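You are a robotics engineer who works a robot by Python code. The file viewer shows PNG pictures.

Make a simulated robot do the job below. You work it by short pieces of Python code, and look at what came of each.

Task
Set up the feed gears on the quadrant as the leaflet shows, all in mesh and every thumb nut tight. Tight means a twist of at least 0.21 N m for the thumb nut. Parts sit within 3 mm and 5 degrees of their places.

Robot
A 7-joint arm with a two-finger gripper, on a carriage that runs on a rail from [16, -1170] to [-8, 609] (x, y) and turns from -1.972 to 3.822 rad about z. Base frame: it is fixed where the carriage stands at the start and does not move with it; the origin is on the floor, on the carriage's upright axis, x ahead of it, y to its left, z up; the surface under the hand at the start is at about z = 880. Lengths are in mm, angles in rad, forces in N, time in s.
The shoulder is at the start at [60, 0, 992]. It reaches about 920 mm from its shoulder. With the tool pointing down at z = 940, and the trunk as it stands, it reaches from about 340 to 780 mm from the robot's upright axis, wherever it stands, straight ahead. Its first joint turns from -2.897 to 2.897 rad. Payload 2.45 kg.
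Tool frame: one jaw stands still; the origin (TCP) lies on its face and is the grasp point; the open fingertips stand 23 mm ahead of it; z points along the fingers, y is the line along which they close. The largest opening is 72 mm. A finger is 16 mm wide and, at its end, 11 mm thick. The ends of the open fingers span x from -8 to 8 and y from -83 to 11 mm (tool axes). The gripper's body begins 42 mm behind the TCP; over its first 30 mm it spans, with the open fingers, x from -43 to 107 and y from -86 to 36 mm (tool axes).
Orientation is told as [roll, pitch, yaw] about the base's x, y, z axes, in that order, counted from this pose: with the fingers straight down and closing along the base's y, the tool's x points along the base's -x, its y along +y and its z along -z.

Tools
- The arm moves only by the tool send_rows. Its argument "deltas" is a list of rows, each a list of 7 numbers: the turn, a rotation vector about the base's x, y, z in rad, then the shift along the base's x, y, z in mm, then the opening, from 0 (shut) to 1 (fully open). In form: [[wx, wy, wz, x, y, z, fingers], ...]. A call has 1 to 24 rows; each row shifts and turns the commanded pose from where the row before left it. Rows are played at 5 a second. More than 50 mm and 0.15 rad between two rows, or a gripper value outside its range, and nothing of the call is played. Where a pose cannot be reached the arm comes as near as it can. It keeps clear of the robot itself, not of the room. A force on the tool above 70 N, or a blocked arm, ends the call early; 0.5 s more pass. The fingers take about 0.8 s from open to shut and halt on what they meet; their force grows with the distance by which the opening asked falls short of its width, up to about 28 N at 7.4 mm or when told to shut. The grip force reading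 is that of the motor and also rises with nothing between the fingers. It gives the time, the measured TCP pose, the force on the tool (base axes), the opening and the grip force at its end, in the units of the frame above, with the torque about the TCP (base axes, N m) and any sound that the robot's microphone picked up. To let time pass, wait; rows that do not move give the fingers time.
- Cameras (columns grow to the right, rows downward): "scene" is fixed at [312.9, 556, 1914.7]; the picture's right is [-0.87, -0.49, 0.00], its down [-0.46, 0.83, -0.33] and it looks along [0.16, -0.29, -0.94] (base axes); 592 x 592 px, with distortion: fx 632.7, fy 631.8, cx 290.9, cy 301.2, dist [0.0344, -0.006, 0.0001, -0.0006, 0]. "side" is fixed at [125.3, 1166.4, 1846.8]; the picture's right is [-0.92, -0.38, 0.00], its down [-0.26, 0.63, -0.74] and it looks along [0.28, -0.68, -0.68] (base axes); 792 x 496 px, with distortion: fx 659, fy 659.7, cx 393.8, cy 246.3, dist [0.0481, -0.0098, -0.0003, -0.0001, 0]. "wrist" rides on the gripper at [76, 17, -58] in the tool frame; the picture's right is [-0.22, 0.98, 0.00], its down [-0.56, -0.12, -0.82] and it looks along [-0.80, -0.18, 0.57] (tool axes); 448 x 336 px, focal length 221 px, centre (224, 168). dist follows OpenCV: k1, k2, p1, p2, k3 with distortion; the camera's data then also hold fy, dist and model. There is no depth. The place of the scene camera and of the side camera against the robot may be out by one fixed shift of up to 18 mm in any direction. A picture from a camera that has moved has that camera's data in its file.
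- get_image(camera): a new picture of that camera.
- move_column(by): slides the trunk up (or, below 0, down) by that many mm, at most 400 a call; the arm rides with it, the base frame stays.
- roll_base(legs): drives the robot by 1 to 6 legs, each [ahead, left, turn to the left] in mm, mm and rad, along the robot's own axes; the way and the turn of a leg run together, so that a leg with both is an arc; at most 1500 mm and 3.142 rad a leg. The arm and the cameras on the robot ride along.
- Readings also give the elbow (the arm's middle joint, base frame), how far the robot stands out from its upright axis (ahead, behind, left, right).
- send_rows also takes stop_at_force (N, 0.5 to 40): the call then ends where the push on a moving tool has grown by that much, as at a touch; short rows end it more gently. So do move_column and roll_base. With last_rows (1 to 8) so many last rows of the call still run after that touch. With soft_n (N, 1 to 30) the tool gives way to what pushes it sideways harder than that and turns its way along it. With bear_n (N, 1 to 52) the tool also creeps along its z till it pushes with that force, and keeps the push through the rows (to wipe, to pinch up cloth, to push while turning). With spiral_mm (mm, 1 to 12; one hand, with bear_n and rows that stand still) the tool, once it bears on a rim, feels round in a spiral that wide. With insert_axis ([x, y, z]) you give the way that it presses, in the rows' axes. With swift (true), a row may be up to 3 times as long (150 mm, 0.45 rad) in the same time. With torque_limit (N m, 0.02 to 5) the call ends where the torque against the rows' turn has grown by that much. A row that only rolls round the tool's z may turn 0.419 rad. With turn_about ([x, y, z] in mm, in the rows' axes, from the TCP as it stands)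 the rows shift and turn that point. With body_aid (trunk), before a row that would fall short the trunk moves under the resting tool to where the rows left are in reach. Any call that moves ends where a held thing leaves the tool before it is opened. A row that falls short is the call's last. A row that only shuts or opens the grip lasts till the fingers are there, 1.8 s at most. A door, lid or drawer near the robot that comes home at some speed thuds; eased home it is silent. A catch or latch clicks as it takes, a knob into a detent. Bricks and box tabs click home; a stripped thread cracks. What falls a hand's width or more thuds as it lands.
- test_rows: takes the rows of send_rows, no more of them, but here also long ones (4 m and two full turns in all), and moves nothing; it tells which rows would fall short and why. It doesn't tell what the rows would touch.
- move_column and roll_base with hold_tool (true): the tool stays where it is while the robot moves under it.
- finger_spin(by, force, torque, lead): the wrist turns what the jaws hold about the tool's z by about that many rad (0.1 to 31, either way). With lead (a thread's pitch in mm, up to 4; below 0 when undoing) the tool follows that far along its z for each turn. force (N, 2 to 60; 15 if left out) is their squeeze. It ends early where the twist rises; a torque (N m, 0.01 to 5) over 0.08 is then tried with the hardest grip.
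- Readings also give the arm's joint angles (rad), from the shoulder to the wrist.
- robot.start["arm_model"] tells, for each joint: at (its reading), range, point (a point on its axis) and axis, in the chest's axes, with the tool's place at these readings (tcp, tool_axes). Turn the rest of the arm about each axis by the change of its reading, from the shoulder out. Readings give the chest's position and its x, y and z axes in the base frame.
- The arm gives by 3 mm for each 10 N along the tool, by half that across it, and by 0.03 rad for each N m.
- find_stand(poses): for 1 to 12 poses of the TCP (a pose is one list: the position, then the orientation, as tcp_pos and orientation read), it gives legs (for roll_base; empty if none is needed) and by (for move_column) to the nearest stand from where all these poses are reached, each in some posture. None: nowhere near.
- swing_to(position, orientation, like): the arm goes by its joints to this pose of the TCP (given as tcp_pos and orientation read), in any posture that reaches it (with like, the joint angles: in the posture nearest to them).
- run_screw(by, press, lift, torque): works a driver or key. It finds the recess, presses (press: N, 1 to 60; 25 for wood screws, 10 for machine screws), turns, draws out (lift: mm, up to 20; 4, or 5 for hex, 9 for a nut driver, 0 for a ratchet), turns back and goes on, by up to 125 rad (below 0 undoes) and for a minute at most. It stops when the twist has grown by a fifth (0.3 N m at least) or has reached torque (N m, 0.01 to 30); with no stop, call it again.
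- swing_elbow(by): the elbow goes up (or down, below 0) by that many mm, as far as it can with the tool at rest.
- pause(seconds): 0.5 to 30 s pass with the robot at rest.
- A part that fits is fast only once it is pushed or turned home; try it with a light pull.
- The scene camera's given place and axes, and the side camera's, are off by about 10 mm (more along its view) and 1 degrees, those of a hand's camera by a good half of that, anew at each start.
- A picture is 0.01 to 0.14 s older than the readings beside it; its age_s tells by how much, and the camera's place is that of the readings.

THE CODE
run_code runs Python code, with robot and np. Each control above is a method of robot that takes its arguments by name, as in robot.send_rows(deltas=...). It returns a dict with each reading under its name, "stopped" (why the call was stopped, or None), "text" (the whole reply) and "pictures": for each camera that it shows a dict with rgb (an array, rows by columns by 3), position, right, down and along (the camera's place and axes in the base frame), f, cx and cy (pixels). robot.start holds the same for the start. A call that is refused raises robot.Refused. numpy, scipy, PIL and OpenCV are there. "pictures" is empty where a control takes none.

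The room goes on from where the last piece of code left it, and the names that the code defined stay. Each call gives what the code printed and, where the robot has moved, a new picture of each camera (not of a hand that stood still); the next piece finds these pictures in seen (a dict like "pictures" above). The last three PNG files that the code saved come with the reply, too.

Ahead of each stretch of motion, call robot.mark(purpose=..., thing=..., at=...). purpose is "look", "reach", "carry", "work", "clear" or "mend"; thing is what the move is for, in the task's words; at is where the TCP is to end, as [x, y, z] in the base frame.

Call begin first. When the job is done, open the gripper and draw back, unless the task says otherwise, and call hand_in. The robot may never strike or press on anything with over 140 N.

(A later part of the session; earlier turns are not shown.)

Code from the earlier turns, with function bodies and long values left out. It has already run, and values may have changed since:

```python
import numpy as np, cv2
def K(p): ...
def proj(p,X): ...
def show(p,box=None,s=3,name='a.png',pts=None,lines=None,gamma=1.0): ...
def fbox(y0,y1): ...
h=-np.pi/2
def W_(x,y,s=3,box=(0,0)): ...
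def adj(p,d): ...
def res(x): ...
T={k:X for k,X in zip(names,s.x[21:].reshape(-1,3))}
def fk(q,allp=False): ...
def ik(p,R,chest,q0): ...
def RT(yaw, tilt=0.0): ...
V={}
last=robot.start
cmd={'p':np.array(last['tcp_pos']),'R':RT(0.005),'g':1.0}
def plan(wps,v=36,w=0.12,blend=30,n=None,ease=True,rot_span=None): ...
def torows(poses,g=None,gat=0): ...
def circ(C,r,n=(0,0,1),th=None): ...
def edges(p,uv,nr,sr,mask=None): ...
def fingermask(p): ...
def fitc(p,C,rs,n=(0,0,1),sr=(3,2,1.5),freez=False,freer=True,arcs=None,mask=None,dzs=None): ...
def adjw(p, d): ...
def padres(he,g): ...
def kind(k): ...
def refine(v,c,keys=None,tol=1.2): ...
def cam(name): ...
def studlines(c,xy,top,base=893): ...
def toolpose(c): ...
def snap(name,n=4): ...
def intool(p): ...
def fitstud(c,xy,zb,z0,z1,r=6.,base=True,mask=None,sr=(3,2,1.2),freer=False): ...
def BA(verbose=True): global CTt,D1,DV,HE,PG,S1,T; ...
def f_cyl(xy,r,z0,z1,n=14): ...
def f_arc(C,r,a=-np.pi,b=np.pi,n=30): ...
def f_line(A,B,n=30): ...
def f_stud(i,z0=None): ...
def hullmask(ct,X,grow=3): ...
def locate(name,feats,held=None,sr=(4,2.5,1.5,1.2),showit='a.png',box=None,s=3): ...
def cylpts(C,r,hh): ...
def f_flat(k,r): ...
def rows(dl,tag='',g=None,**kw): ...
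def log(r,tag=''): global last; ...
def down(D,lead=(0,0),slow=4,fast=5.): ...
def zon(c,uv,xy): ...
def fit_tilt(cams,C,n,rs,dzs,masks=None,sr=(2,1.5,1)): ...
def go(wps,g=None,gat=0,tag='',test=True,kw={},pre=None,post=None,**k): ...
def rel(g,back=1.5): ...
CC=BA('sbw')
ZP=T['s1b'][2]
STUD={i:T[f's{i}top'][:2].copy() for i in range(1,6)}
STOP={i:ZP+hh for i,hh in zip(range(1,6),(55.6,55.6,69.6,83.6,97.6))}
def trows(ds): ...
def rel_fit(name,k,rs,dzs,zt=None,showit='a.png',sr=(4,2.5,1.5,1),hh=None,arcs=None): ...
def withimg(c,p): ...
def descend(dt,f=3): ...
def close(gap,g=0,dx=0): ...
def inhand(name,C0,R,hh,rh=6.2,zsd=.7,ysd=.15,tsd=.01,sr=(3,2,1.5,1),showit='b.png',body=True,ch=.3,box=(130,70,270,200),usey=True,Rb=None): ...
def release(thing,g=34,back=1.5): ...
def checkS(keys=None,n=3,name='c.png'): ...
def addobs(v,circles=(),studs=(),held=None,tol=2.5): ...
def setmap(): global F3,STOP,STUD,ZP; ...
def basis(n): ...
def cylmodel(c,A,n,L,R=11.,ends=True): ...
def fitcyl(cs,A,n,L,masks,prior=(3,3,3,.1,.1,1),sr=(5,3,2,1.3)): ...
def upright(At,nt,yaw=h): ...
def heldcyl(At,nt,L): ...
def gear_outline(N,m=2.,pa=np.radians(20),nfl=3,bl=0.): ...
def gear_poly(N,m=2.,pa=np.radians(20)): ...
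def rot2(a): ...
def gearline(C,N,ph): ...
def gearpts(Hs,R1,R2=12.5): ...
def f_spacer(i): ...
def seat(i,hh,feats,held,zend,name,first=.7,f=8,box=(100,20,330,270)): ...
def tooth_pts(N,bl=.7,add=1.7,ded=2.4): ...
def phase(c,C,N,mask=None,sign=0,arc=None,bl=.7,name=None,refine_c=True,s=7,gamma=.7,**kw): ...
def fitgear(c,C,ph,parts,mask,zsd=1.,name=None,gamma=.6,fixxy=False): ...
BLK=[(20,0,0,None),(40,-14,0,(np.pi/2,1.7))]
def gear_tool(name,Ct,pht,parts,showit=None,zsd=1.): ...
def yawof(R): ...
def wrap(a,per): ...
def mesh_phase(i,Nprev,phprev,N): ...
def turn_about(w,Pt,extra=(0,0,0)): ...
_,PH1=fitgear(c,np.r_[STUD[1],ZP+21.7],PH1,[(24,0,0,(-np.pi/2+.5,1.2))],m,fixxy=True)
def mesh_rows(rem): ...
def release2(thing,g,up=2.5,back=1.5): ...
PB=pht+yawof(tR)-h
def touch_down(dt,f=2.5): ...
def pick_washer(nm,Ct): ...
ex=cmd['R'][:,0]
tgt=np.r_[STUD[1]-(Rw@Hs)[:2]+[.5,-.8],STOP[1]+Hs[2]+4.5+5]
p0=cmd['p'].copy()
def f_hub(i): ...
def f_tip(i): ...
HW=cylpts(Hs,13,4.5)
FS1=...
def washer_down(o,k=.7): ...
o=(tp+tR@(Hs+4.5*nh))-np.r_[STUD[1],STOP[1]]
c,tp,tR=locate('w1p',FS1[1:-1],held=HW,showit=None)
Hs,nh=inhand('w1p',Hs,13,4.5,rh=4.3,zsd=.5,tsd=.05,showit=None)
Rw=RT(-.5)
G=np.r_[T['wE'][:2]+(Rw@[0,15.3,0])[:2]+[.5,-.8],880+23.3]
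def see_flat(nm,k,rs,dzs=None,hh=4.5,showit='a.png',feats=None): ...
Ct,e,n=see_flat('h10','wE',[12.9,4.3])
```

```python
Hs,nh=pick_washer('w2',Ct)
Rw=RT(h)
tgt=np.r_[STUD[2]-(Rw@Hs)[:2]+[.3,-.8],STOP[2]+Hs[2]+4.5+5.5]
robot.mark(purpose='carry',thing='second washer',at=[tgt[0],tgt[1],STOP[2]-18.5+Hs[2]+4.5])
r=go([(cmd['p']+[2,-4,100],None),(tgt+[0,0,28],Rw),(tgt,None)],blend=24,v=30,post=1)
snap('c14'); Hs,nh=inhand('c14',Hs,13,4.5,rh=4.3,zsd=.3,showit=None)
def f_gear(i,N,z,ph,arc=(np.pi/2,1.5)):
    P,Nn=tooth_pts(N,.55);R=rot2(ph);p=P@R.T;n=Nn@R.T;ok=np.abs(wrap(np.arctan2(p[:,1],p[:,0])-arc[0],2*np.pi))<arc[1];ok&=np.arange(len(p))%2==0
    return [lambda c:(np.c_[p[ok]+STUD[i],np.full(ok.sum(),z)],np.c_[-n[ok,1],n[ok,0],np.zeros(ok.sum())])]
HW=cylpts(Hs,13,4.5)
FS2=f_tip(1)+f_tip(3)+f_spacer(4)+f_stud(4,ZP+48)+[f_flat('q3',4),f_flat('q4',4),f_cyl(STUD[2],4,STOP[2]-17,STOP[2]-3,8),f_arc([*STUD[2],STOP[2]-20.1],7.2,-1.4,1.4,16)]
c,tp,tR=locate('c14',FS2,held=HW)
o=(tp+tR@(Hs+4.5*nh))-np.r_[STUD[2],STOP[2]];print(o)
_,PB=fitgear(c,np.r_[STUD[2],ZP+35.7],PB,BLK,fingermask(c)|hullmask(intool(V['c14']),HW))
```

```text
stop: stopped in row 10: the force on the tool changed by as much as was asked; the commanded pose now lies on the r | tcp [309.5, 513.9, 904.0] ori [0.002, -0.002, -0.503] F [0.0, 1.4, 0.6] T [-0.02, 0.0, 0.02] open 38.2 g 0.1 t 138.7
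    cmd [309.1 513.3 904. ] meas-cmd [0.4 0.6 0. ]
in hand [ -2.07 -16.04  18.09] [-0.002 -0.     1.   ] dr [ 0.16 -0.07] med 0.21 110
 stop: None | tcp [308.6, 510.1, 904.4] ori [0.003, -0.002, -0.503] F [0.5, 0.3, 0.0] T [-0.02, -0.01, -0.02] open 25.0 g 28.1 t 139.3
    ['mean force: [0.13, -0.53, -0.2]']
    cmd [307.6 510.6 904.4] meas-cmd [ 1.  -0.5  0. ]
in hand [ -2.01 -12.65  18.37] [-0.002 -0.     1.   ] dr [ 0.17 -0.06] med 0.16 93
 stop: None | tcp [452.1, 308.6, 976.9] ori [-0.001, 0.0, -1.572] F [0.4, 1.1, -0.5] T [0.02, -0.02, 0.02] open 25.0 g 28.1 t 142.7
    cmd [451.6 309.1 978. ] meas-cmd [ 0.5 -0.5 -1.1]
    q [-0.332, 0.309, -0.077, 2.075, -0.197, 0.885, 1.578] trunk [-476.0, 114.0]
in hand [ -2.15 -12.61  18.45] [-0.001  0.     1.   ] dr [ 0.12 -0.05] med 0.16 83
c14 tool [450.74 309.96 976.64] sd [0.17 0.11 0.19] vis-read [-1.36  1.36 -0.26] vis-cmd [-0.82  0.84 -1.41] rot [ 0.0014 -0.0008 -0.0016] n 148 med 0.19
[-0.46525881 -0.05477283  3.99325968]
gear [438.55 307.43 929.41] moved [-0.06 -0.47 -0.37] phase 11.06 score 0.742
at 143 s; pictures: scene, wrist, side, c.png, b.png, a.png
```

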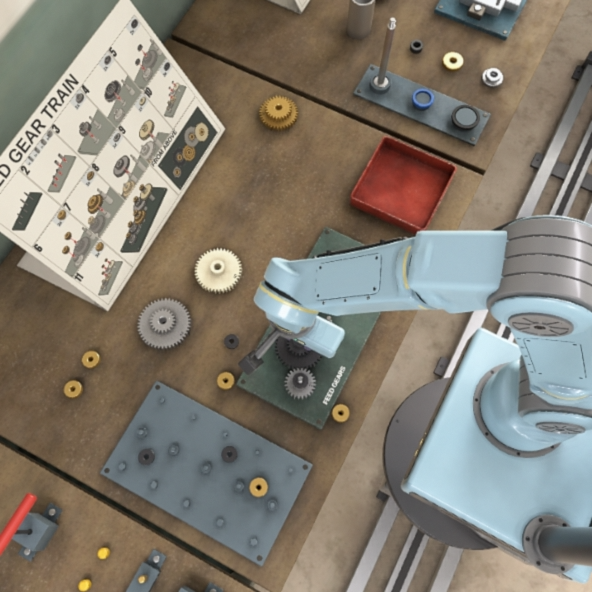

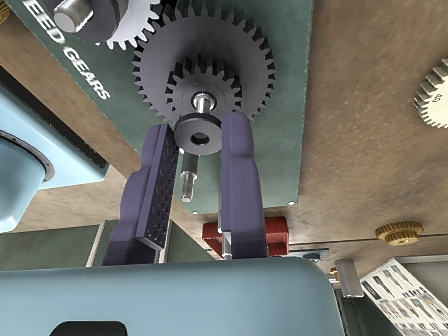

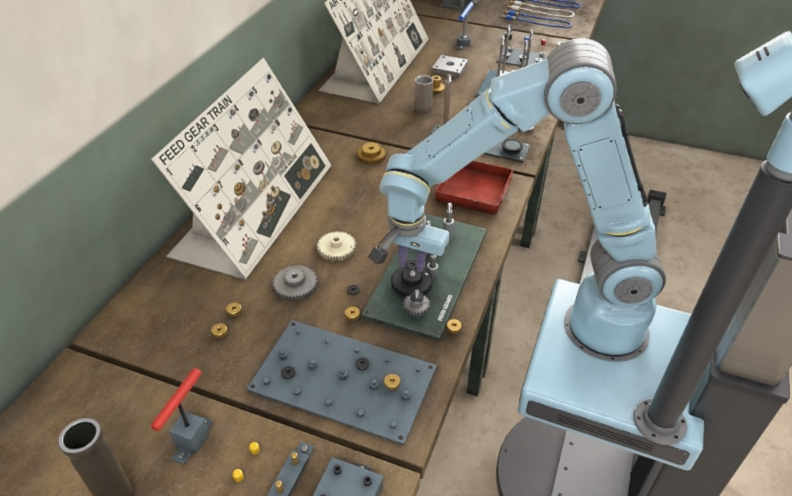

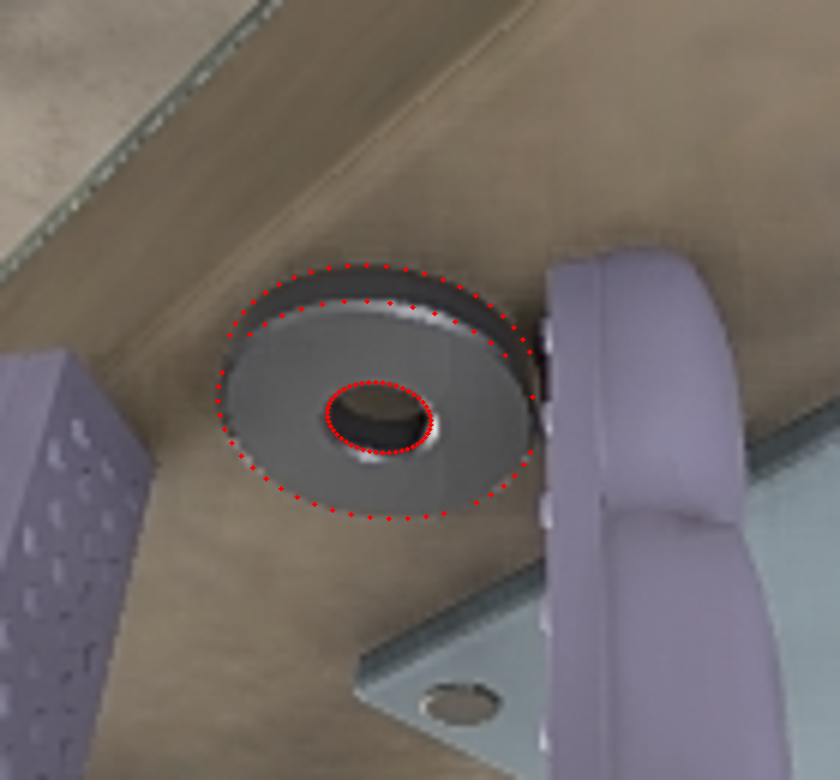

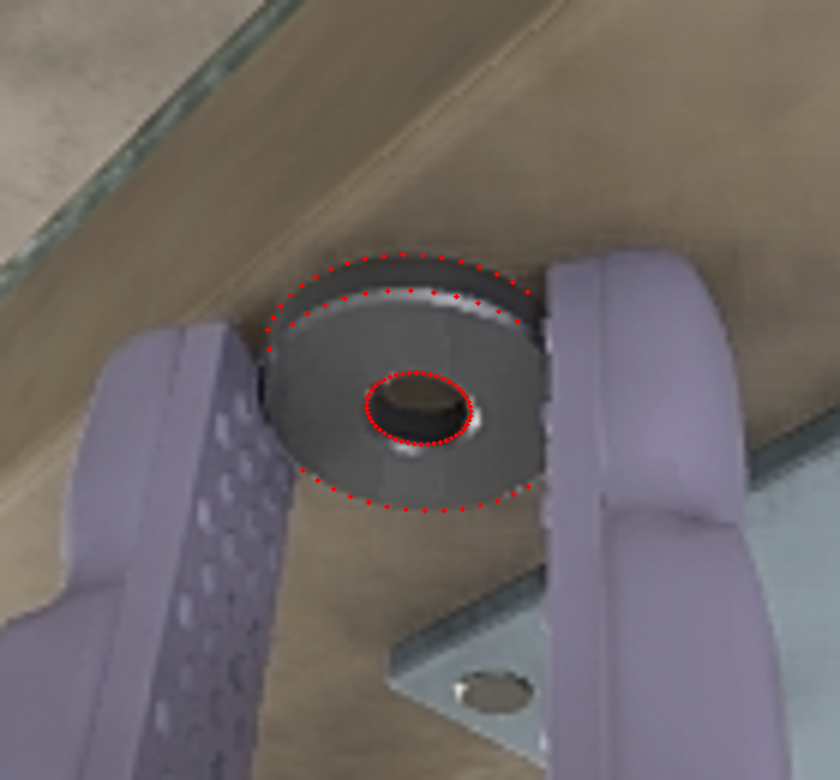

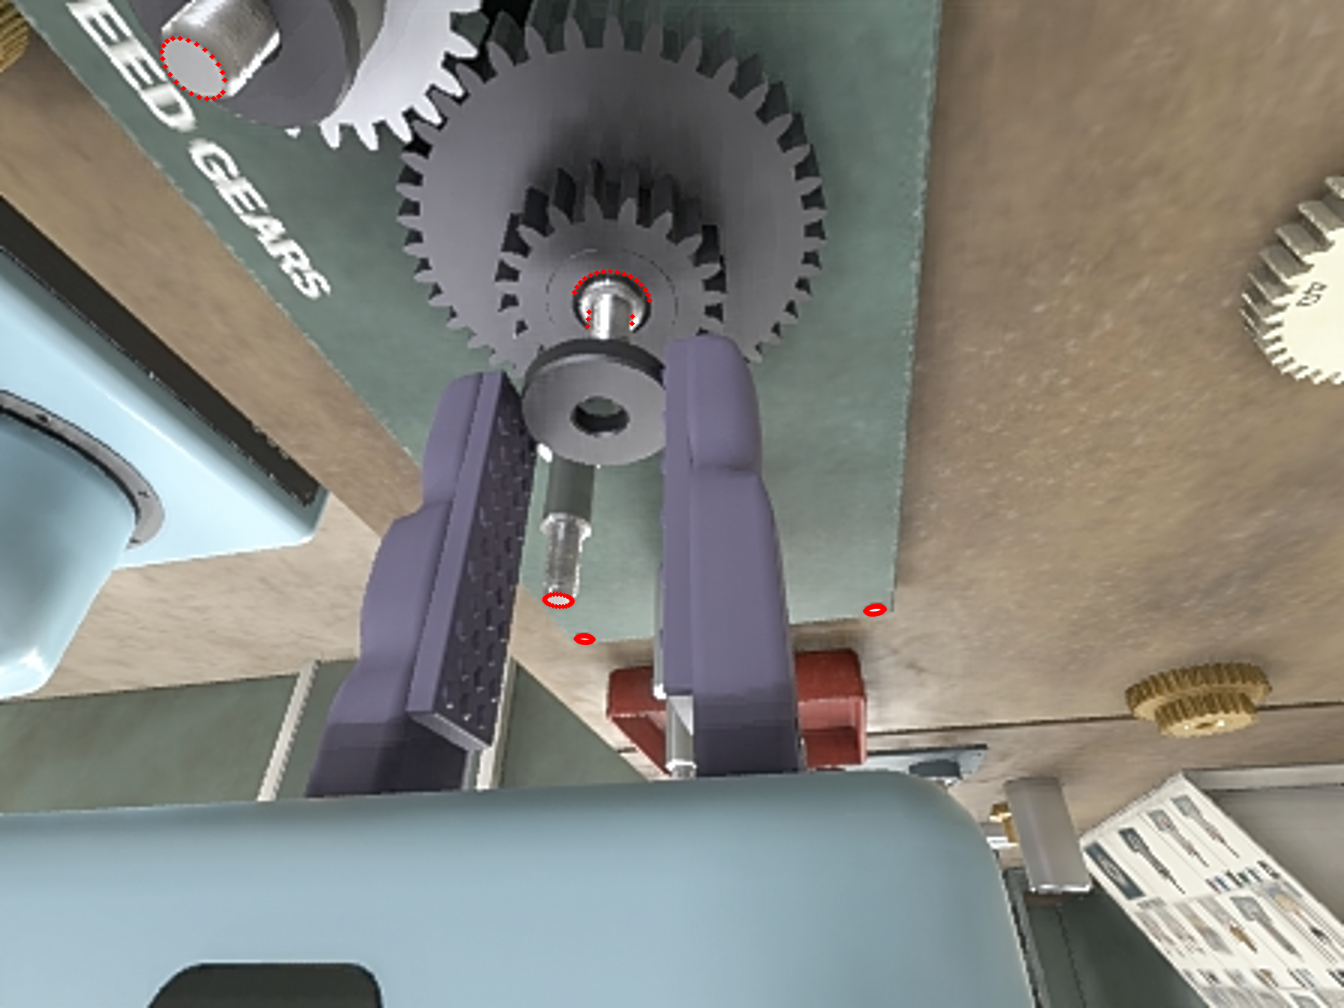

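```python
r=washer_down(o)
snap('w2p'); c,tp,tR=locate('w2p',FS2[:-2],held=HW,showit=None)
o=(tp+tR@(Hs+4.5*nh))-np.r_[STUD[2],STOP[2]];print(o); _=show(c,box=(120,40,300,220),s=4,gamma=.7,name='b.png')
assert o[2]<-17
r=release2('second washer',40,up=.5)
Rn=RT(-.1)
G=np.r_[T['nutD'][:2]+(Rn@[0,16.3,0])[:2]+[.3,-.5],T['nutD'][2]+12]
robot.mark(purpose='reach',thing='first thumb nut',at=G.round(1).tolist())
r=go([(cmd['p']+[0,0,45],None),(G+[3,-2,88],Rn),(G+[0,0,25],None)],blend=24,v=32,w=.13)
Ct,e,n=see_flat('h11','nutD',[13.8,4.3],hh=15)
c6_=CC['h6']; nc=T['nutC']
_=show(c6_,box=(310,55,390,120),s=12,gamma=.7,name='c.png',lines=[proj(c6_,circ(nc,14)),proj(c6_,circ(nc-[0,0,9],14)),proj(c6_,circ(nc-[0,0,15],9))])
```

```text
stop: stopped in row 8: the force on the tool changed by as much as was asked; the commanded pose now lies on the ro | tcp [452.7, 308.7, 972.7] ori [-0.001, 0.002, -1.572] F [-0.6, 0.4, -0.1] T [-0.01, 0.02, -0.04] open 25.0 g 27.8 t 144.7
    cmd [451.9 309.2 972.7] meas-cmd [ 0.8 -0.5  0. ]
w2p tool [450.75 309.64 971.36] sd [0.19 0.1  0.21] vis-read [-1.95  0.94 -1.34] vis-cmd [-1.14  0.48 -1.34] rot [ 0.0016  0.0001 -0.    ] n 127 med 0.17
[-0.46903928 -0.38881514 -1.28065558]
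Traceback (most recent call last):
  File "code66", line 5, in <module>
    assert o[2]<-17
           ^^^^^^^^
AssertionError
at 145 s; pictures: scene, wrist, side, b.png
```

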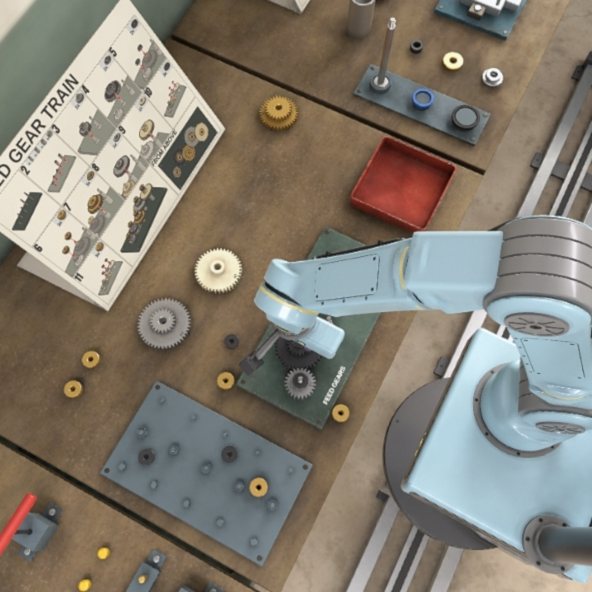

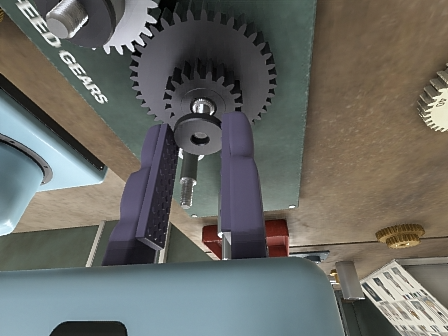

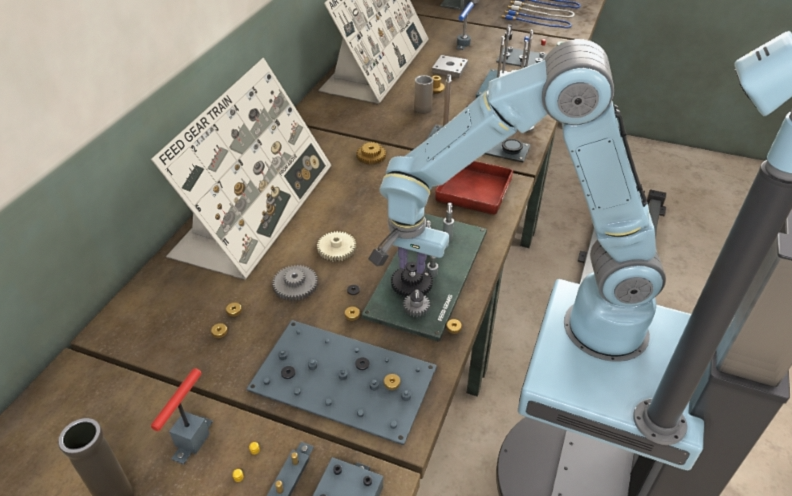

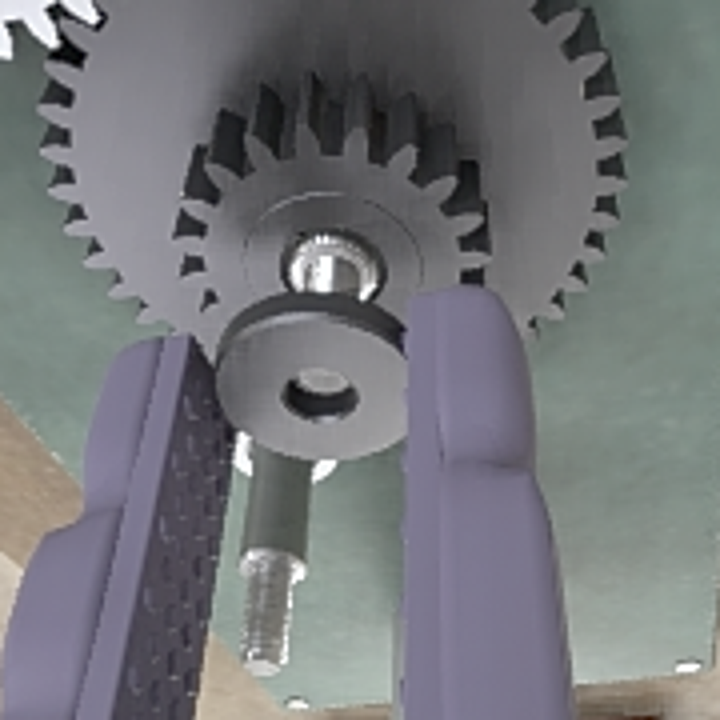

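```python
r=rows([(.5,.45,.3),(0,0,-1),(0,0,-1.2),(0,0,-2),(0,0,-4),(0,0,-4),(0,0,-3.5),(0,0,-1.5)]+[(0,0,-1)]*4,stop_at_force=6)
snap('w2p'); c,tp,tR=locate('w2p',FS2[:-2],held=HW,showit=None)
o=(tp+tR@(Hs+4.5*nh))-np.r_[STUD[2],STOP[2]];print(o); _=show(c,box=(120,40,300,220),s=4,gamma=.7,name='b.png')
assert o[2]<-17
r=release2('second washer',40,up=.5)
Rn=RT(-.1)
G=np.r_[T['nutD'][:2]+(Rn@[0,16.3,0])[:2]+[.3,-.5],T['nutD'][2]+12]
robot.mark(purpose='reach',thing='first thumb nut',at=G.round(1).tolist())
r=go([(cmd['p']+[0,0,45],None),(G+[3,-2,88],Rn),(G+[0,0,25],None)],blend=24,v=32,w=.13)
Ct,e,n=see_flat('h11','nutD',[13.8,4.3],hh=15)
c6_=CC['h6']; nc=T['nutC']
_=show(c6_,box=(310,55,390,120),s=12,gamma=.7,name='c.png',lines=[proj(c6_,circ(nc,14)),proj(c6_,circ(nc-[0,0,9],14)),proj(c6_,circ(nc-[0,0,15],9))])
```

```text
stop: stopped in row 12: the force on the tool changed by as much as was asked; the commanded pose now lies on the r | tcp [453.3, 308.8, 954.5] ori [-0.001, 0.002, -1.571] F [0.4, 0.0, 0.0] T [0.03, 0.0, -0.01] open 25.0 g 27.4 t 147.6
    cmd [452.4 309.6 954.5] meas-cmd [ 0.9 -0.8  0. ]
w2p tool [452.67 309.8  955.47] sd [0.24 0.1  0.24] vis-read [-0.63  1.    0.97] vis-cmd [0.28 0.19 0.97] rot [-0.0001 -0.0004 -0.0013] n 102 med 0.32
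[  1.4560007   -0.25030037 -17.16883026]
 stop: None | tcp [453.6, 309.3, 954.8] ori [-0.001, 0.002, -1.571] F [1.2, -1.4, -0.3] T [-0.01, 0.0, 0.04] open 39.7 g 0.0 t 148.5
    cmd [453.9 309.6 956. ] meas-cmd [-0.3 -0.3 -1.2]
 stop: None | tcp [329.1, 385.7, 933.2] ori [-0.001, 0.001, -0.104] F [0.5, 0.7, 0.8] T [0.01, -0.01, 0.01] open 39.7 g 0.2 t 152.2
    cmd [330.1 387.3 932.9] meas-cmd [-1.  -1.6  0.3]
    q [-0.414, 0.253, 0.211, 2.374, -0.26, 0.609, 0.663] trunk [-476.0, 114.0]
nutD [327.88 370.86 895.87] map [328.2 371.5 895.9] e 0.26 111 tool [ -1.11 -15.46  36.47]
at 152 s; pictures: scene, wrist, side, b.png, a.png, c.png
```

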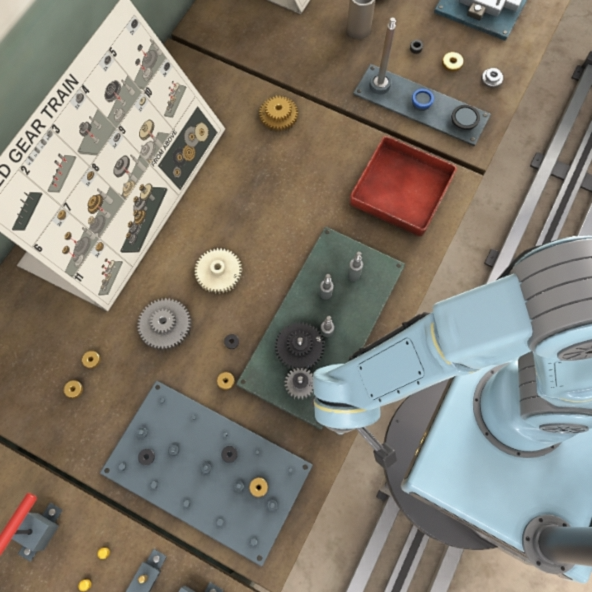

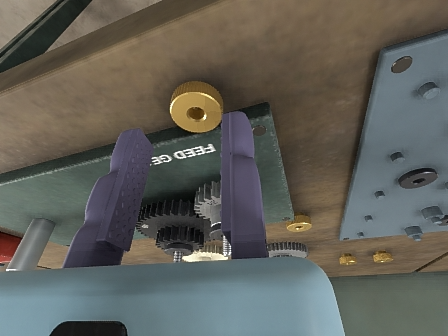

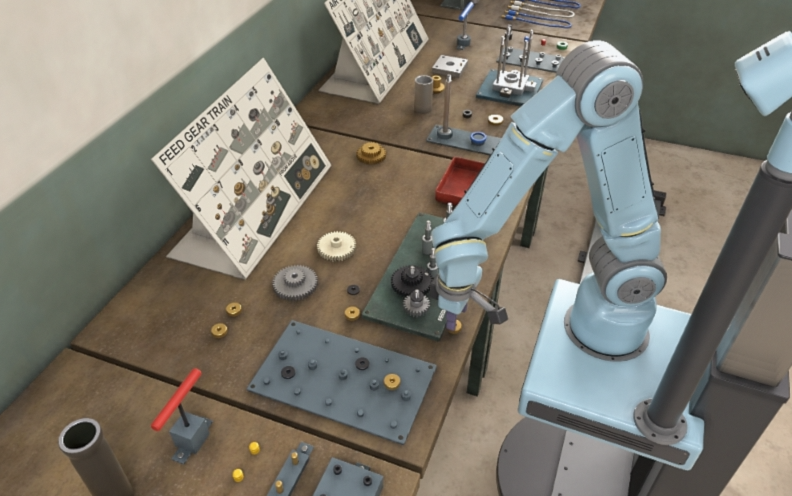

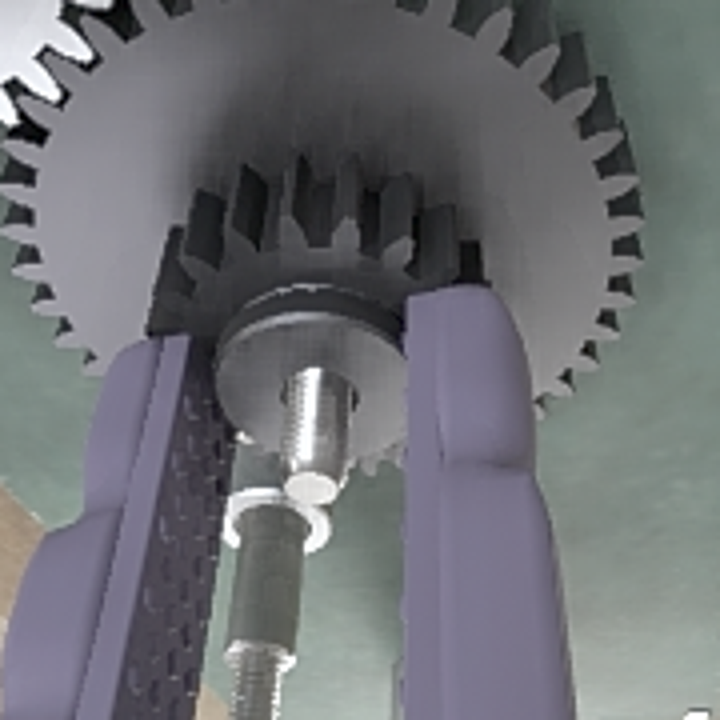

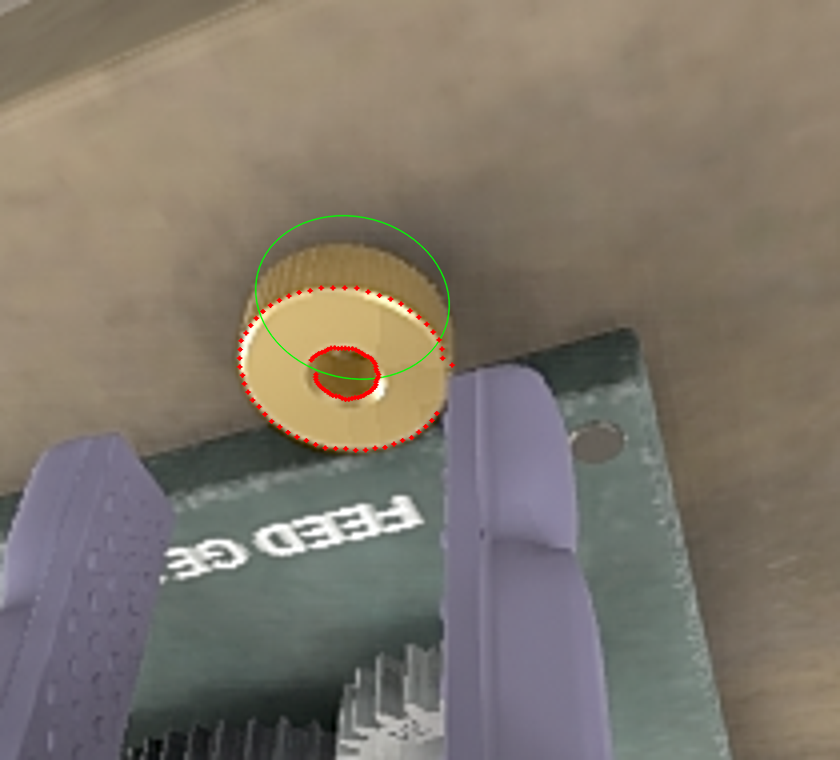

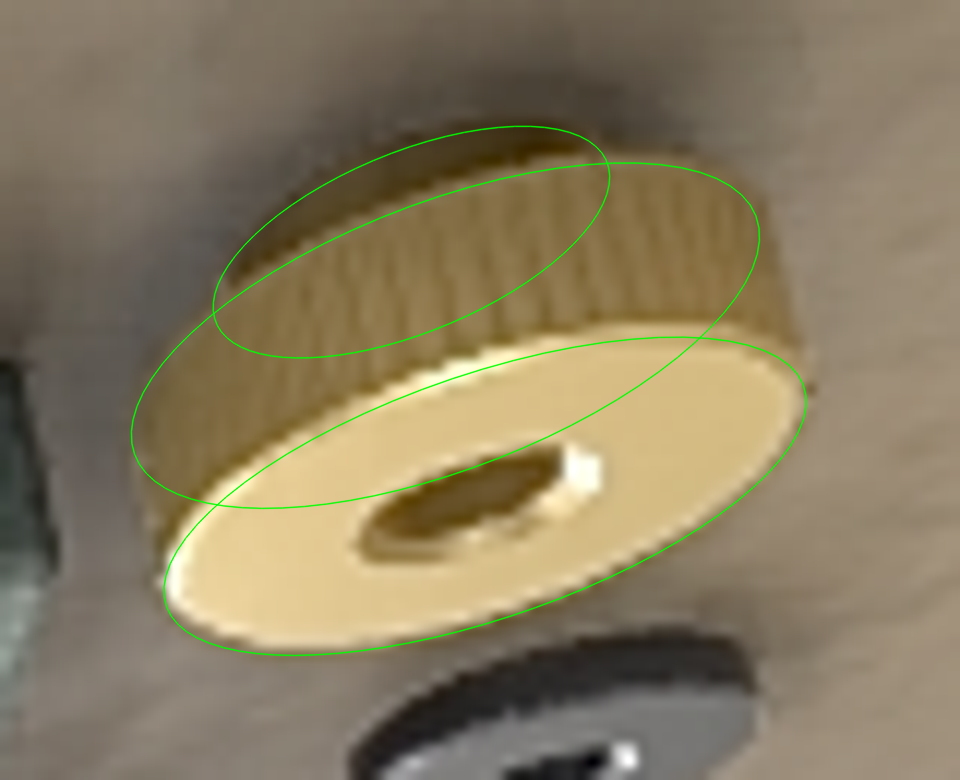

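```python
def nutfit(nm,C0,**k): return inhand(nm,C0,14.1,9.3,rh=4.2,Rb=14.3,ch=.4,**k)
def pick_nut(nm,Ct):
    r=descend((Ct[0]*.6,Ct[1]+16.6,Ct[2]-12)); assert not r['stopped']
    snap(nm+'t'); Ci,ni=nutfit(nm+'t',[0,-16.6,12],usey=False,zsd=.8,sr=(5,3,2,1.5,1),showit='c.png')
    assert abs(Ci[0])<3 and -21<Ci[1]<-13.5
    pre=[(Ci[0]*.9,(Ci[1]+14.5)*.7,0,),(0,0,0)] if abs(Ci[0])>.5 else []
    d=cmd['R']
    R_=[[0,0,0,*(d@np.array(x,float)),cmd['g']] for x in pre]+[[0,0,0,*(d@[0,(Ci[1]+14.2)-(pre[0][1] if pre else 0),0]),0],[0]*7,[0]*7]
    r=rows(R_); assert 26<r['opening']<30
    snap(nm+'g'); return nutfit(nm+'g',[0,0,Ci[2]],zsd=.6)
Hs,nh=pick_nut('n1',Ct)
```

```text
stop: None | tcp [330.9, 389.2, 907.2] ori [-0.001, 0.0, -0.104] F [0.2, 0.0, 0.2] T [-0.01, 0.03, 0.01] open 39.7 g 0.1 t 153.9
    cmd [330.9 388.3 908.4] meas-cmd [ 0.   0.9 -1.2]
in hand [ -0.37 -18.04  12.05] [-0.004 -0.     1.   ] dr [0.15 0.04] med 0.21 111
 stop: None | tcp [330.5, 384.7, 908.1] ori [-0.001, 0.0, -0.104] F [0.3, 0.3, 0.0] T [0.01, -0.03, 0.04] open 27.1 g 27.8 t 154.6
    ['mean force: [-0.18, -0.22, 0.1]']
    cmd [330.5 384.5 908.4] meas-cmd [ 0.   0.2 -0.3]
in hand [ -0.23 -13.75  11.87] [-0.002  0.     1.   ] dr [0.11 0.11] med 0.25 94
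at 155 s; pictures: scene, wrist, side, c.png, b.png
```

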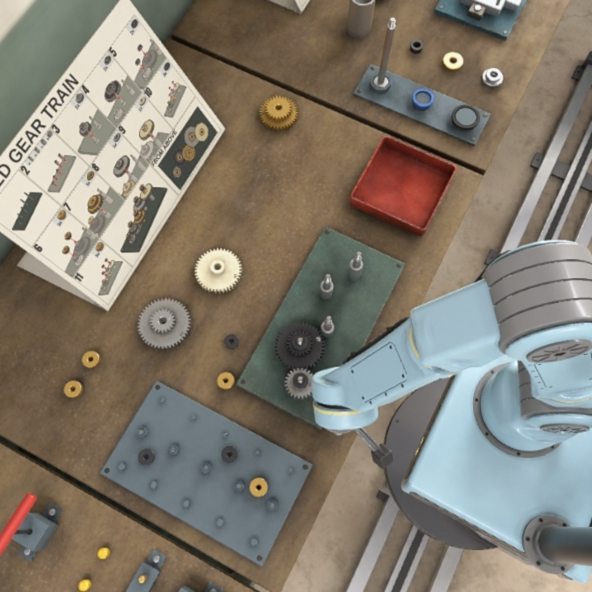

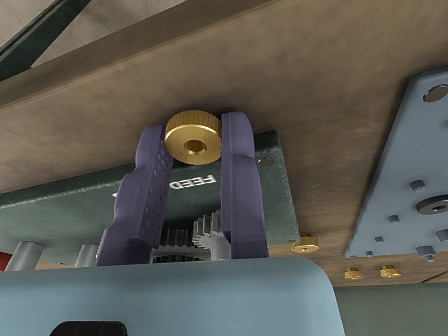

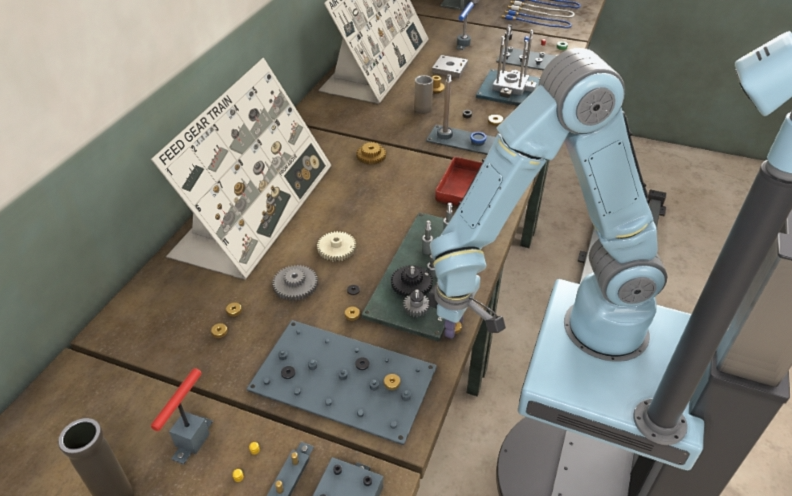

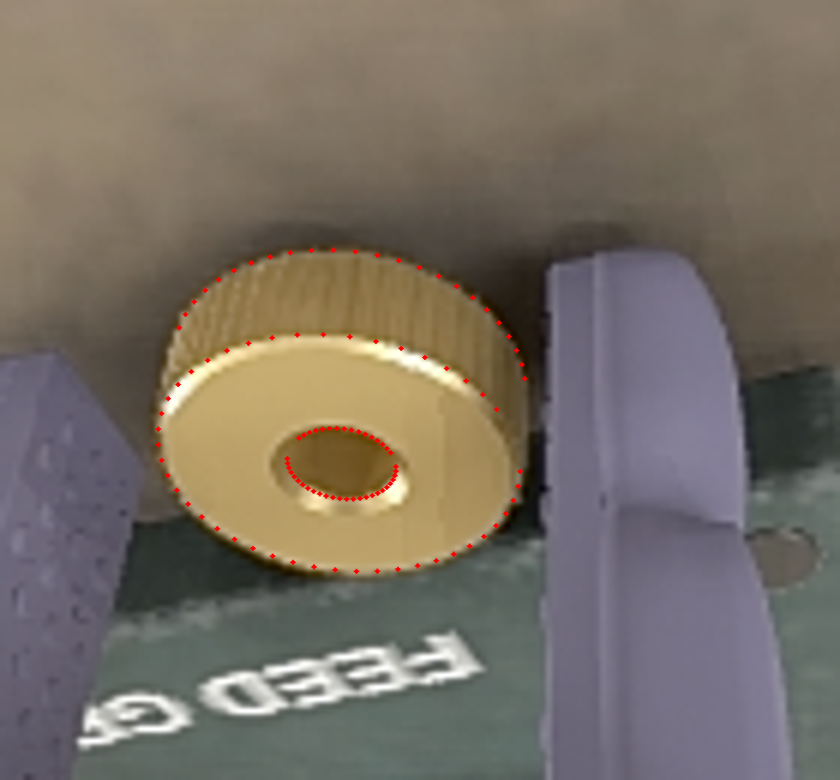

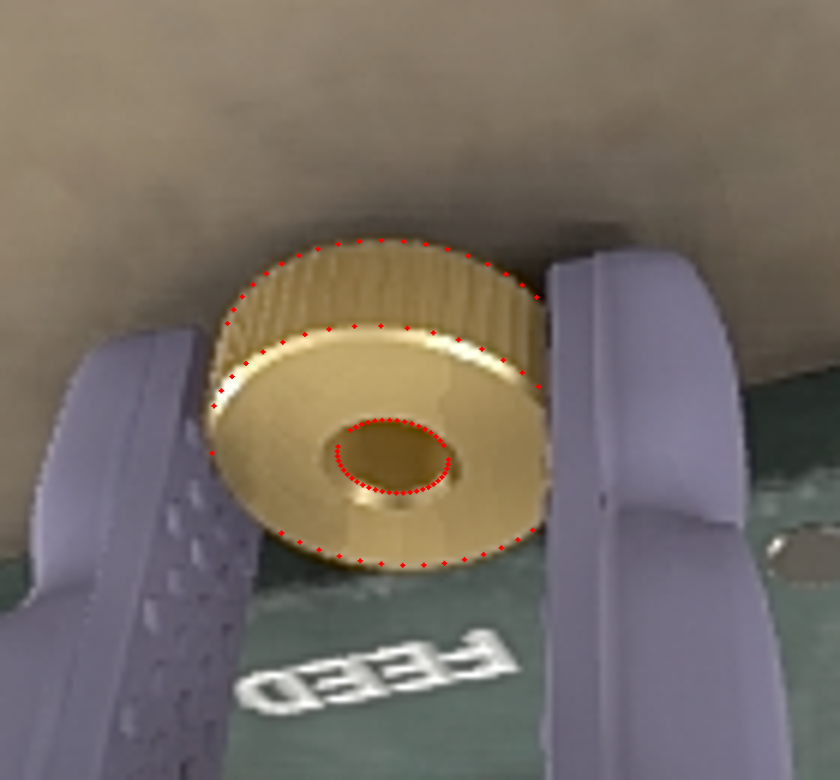

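```python
NH=15.5
tgt=np.r_[STUD[1]-(Rn@Hs)[:2]+[.5,-.8],STOP[1]+Hs[2]+NH+5.5]
robot.mark(purpose='carry',thing='first thumb nut',at=[tgt[0],tgt[1],STOP[1]-1.5+Hs[2]+NH])
r=go([(np.r_[cmd['p'][:2],tgt[2]+22],None),(tgt+[0,0,22],None),(tgt,None)],blend=22,v=28,post=1)
snap('c15'); Hs,nh=nutfit('c15',Hs,zsd=.3,showit=None)
def nutpts(Hs): return np.r_[cylpts(Hs,14.4,9.5),cylpts(Hs,9.3,NH)]
def f_washer(i): return [f_arc([*STUD[i],STOP[i]-14.4],12.8,-1.6,1.6,24)]
HN=nutpts(Hs)
FN1=f_washer(1)+f_tip(2)+f_tip(3)+f_gear(1,24,ZP+21.5,PH1,(np.pi,1.4))+f_gear(2,40,ZP+21.5,PB,(np.pi+.3,.8))+f_spacer(3)+[f_flat('q1',4.1),f_flat('nutC',14),f_flat('q2',4.1)]
c,tp,tR=locate('c15',FN1,held=HN)
o=(tp+tR@(Hs+NH*nh))-np.r_[STUD[1],STOP[1]];print(o); print(last['text'])
```

```text
stop: None | tcp [410.6, 373.6, 982.5] ori [-0.001, 0.0, -0.104] F [-0.8, 0.3, -0.7] T [0.02, 0.03, 0.0] open 26.5 g 28.0 t 156.9
    cmd [409.3 376.3 982.5] meas-cmd [ 1.3 -2.7 -0. ]
    q [-0.304, 0.274, 0.178, 2.115, -0.302, 0.881, 0.405] trunk [-476.0, 114.0]
in hand [  0.04 -13.59  11.64] [-0.001 -0.     1.   ] dr [0.09 0.09] med 0.27 93
c15 tool [409.61 374.81 981.5 ] sd [0.14 0.14 0.18] vis-read [-0.99  1.21 -1.  ] vis-cmd [ 0.35 -1.53 -1.05] rot [ 0.002  -0.0004 -0.004 ] n 313 med 0.25
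[ 0.5680146  -2.08990037  4.65315409]
clock: 156.9
tcp_pos: [410.6, 373.6, 982.5]
orientation: [-0.001, 0.0, -0.104]
contact_force: [-0.8, 0.3, -0.7]
ft_torque: [0.02, 0.03, 0.0]
opening: 26.5
grasp_force: 28.0
joint angles: [-0.304, 0.274, 0.178, 2.115, -0.302, 0.881, 0.405]
elbow: [194.5, 252.6, 1374.5]
joints allow a turn about the tool's z of: [5.061, -4.014]
trunk travel left (down, up): [-476.0, 114.0]
robot x, y, heading: [-3.3, 198.8, 0.004]
stands out: [475.0, 228.0, 622.0, 1580.0]
chest position: [-3.6, 198.3, 991.5]
chest axes: [[1.0, 0.0055, 0.0], [-0.0055, 1.0, 0.0], [0.0, 0.0, 1.0]]
at 157 s; pictures: scene, wrist, side, a.png
```

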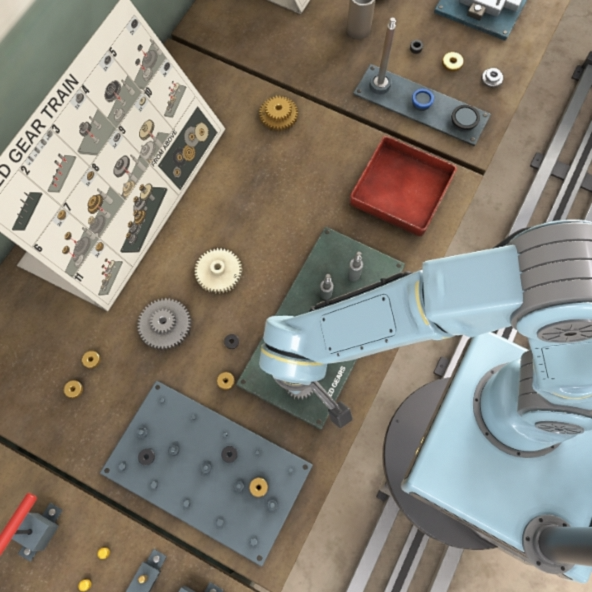

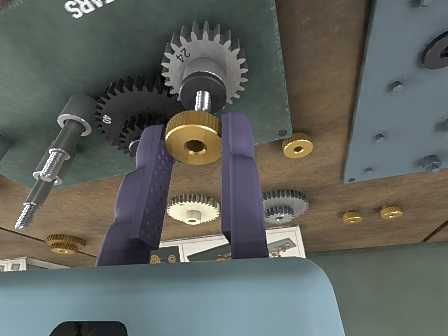

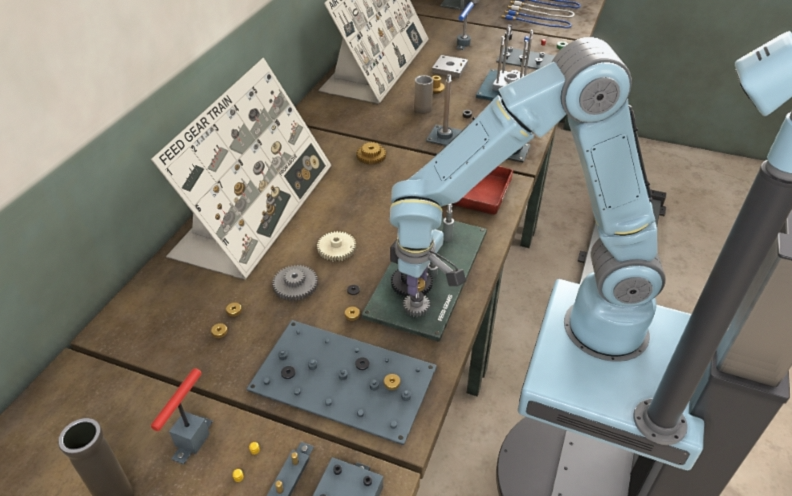

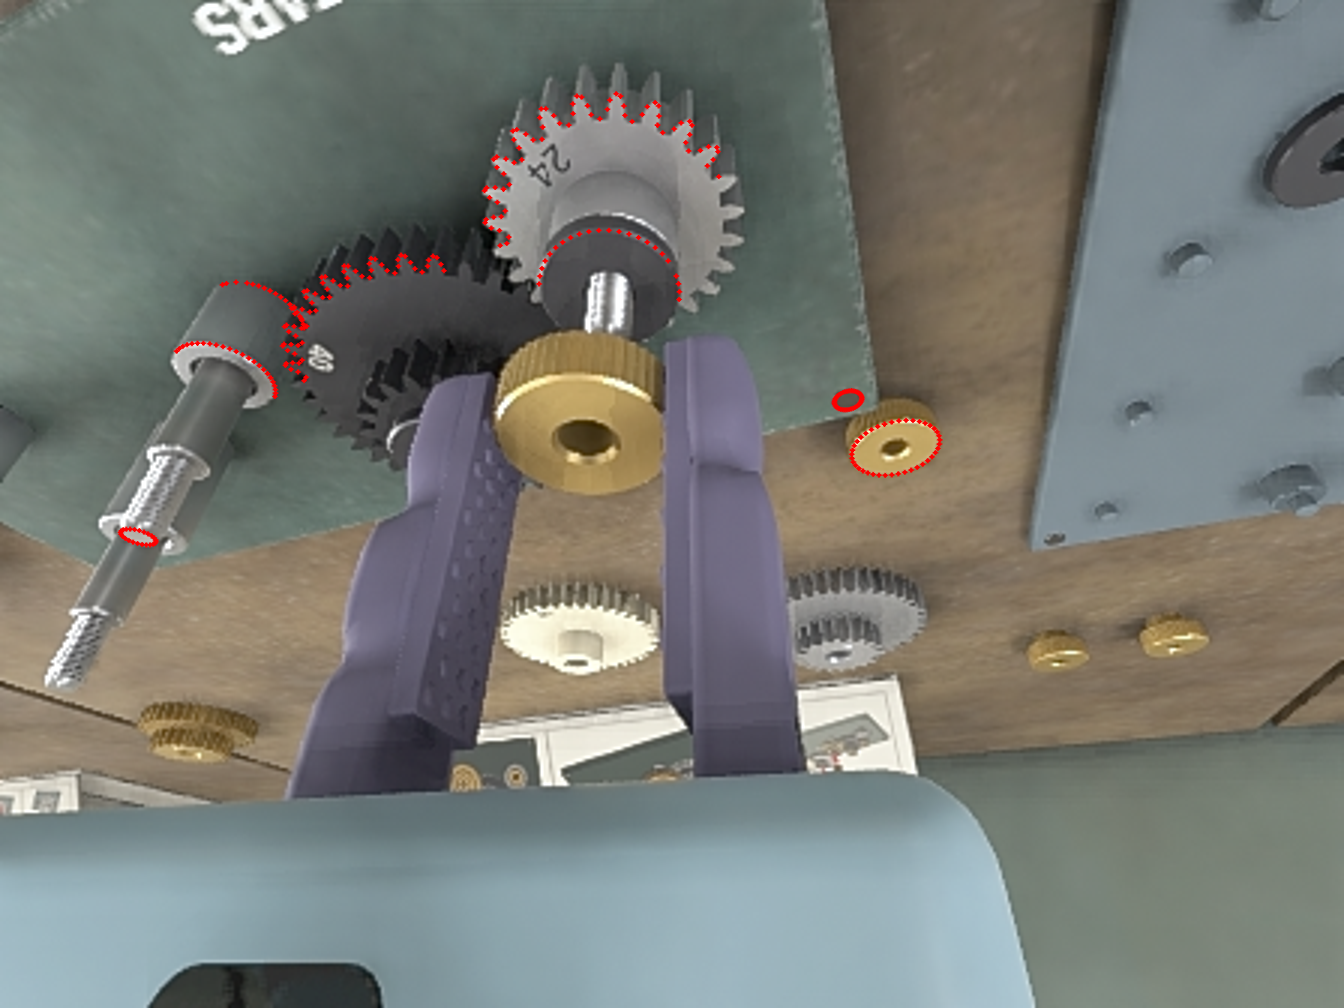

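```python
def nut_off(nm,i,feats,showit=None):
    snap(nm); c,tp,tR=locate(nm,feats,held=HN,showit=showit); o=(tp+tR@(Hs+NH*nh))-np.r_[STUD[i],STOP[i]]; print('nut off',o.round(2)); return o
r=rows([(-o[0]*.6,-o[1]*.6,-(o[2]-1.2)/2),(0,0,-(o[2]-1.2)/2),(0,0,0)])
o=nut_off('n1a',1,FN1)
r=rows([(-o[0]*.8,-o[1]*.8,-.3)]+[(0,0,-.8)]*10,stop_at_force=4)
o=nut_off('n1b',1,FN1)
_=show(V['n1b'],box=(120,40,300,220),s=4,gamma=.8)
```

```text
stop: None | tcp [411.2, 375.9, 979.0] ori [-0.001, 0.0, -0.104] F [0.6, 0.3, -0.8] T [-0.02, 0.0, 0.0] open 26.5 g 28.0 t 157.6
    cmd [408.9 377.6 979.1] meas-cmd [ 2.3 -1.7 -0.1]
n1a tool [409.33 376.55 978.93] sd [0.14 0.14 0.18] vis-read [-1.87  0.65 -0.07] vis-cmd [ 0.41 -1.05 -0.17] rot [ 0.0022 -0.0015 -0.0049] n 308 med 0.21
nut off [ 0.31 -0.35  2.08]
 stop: stopped in row 7: the force on the tool changed by as much as was asked; the commanded pose now lies on the ro | tcp [410.3, 375.4, 975.6] ori [-0.001, 0.0, -0.104] F [0.5, -0.5, -0.7] T [0.03, -0.01, 0.01] open 26.5 g 27.8 t 159.6
    cmd [408.7 377.9 975.6] meas-cmd [ 1.6 -2.5  0. ]
n1b tool [408.53 377.23 975.25] sd [0.14 0.14 0.18] vis-read [-1.77  1.83 -0.35] vis-cmd [-0.14 -0.64 -0.35] rot [ 0.0018 -0.0003 -0.0043] n 309 med 0.24
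nut off [-0.52  0.33 -1.59]
at 160 s; pictures: scene, wrist, side, a.png
```

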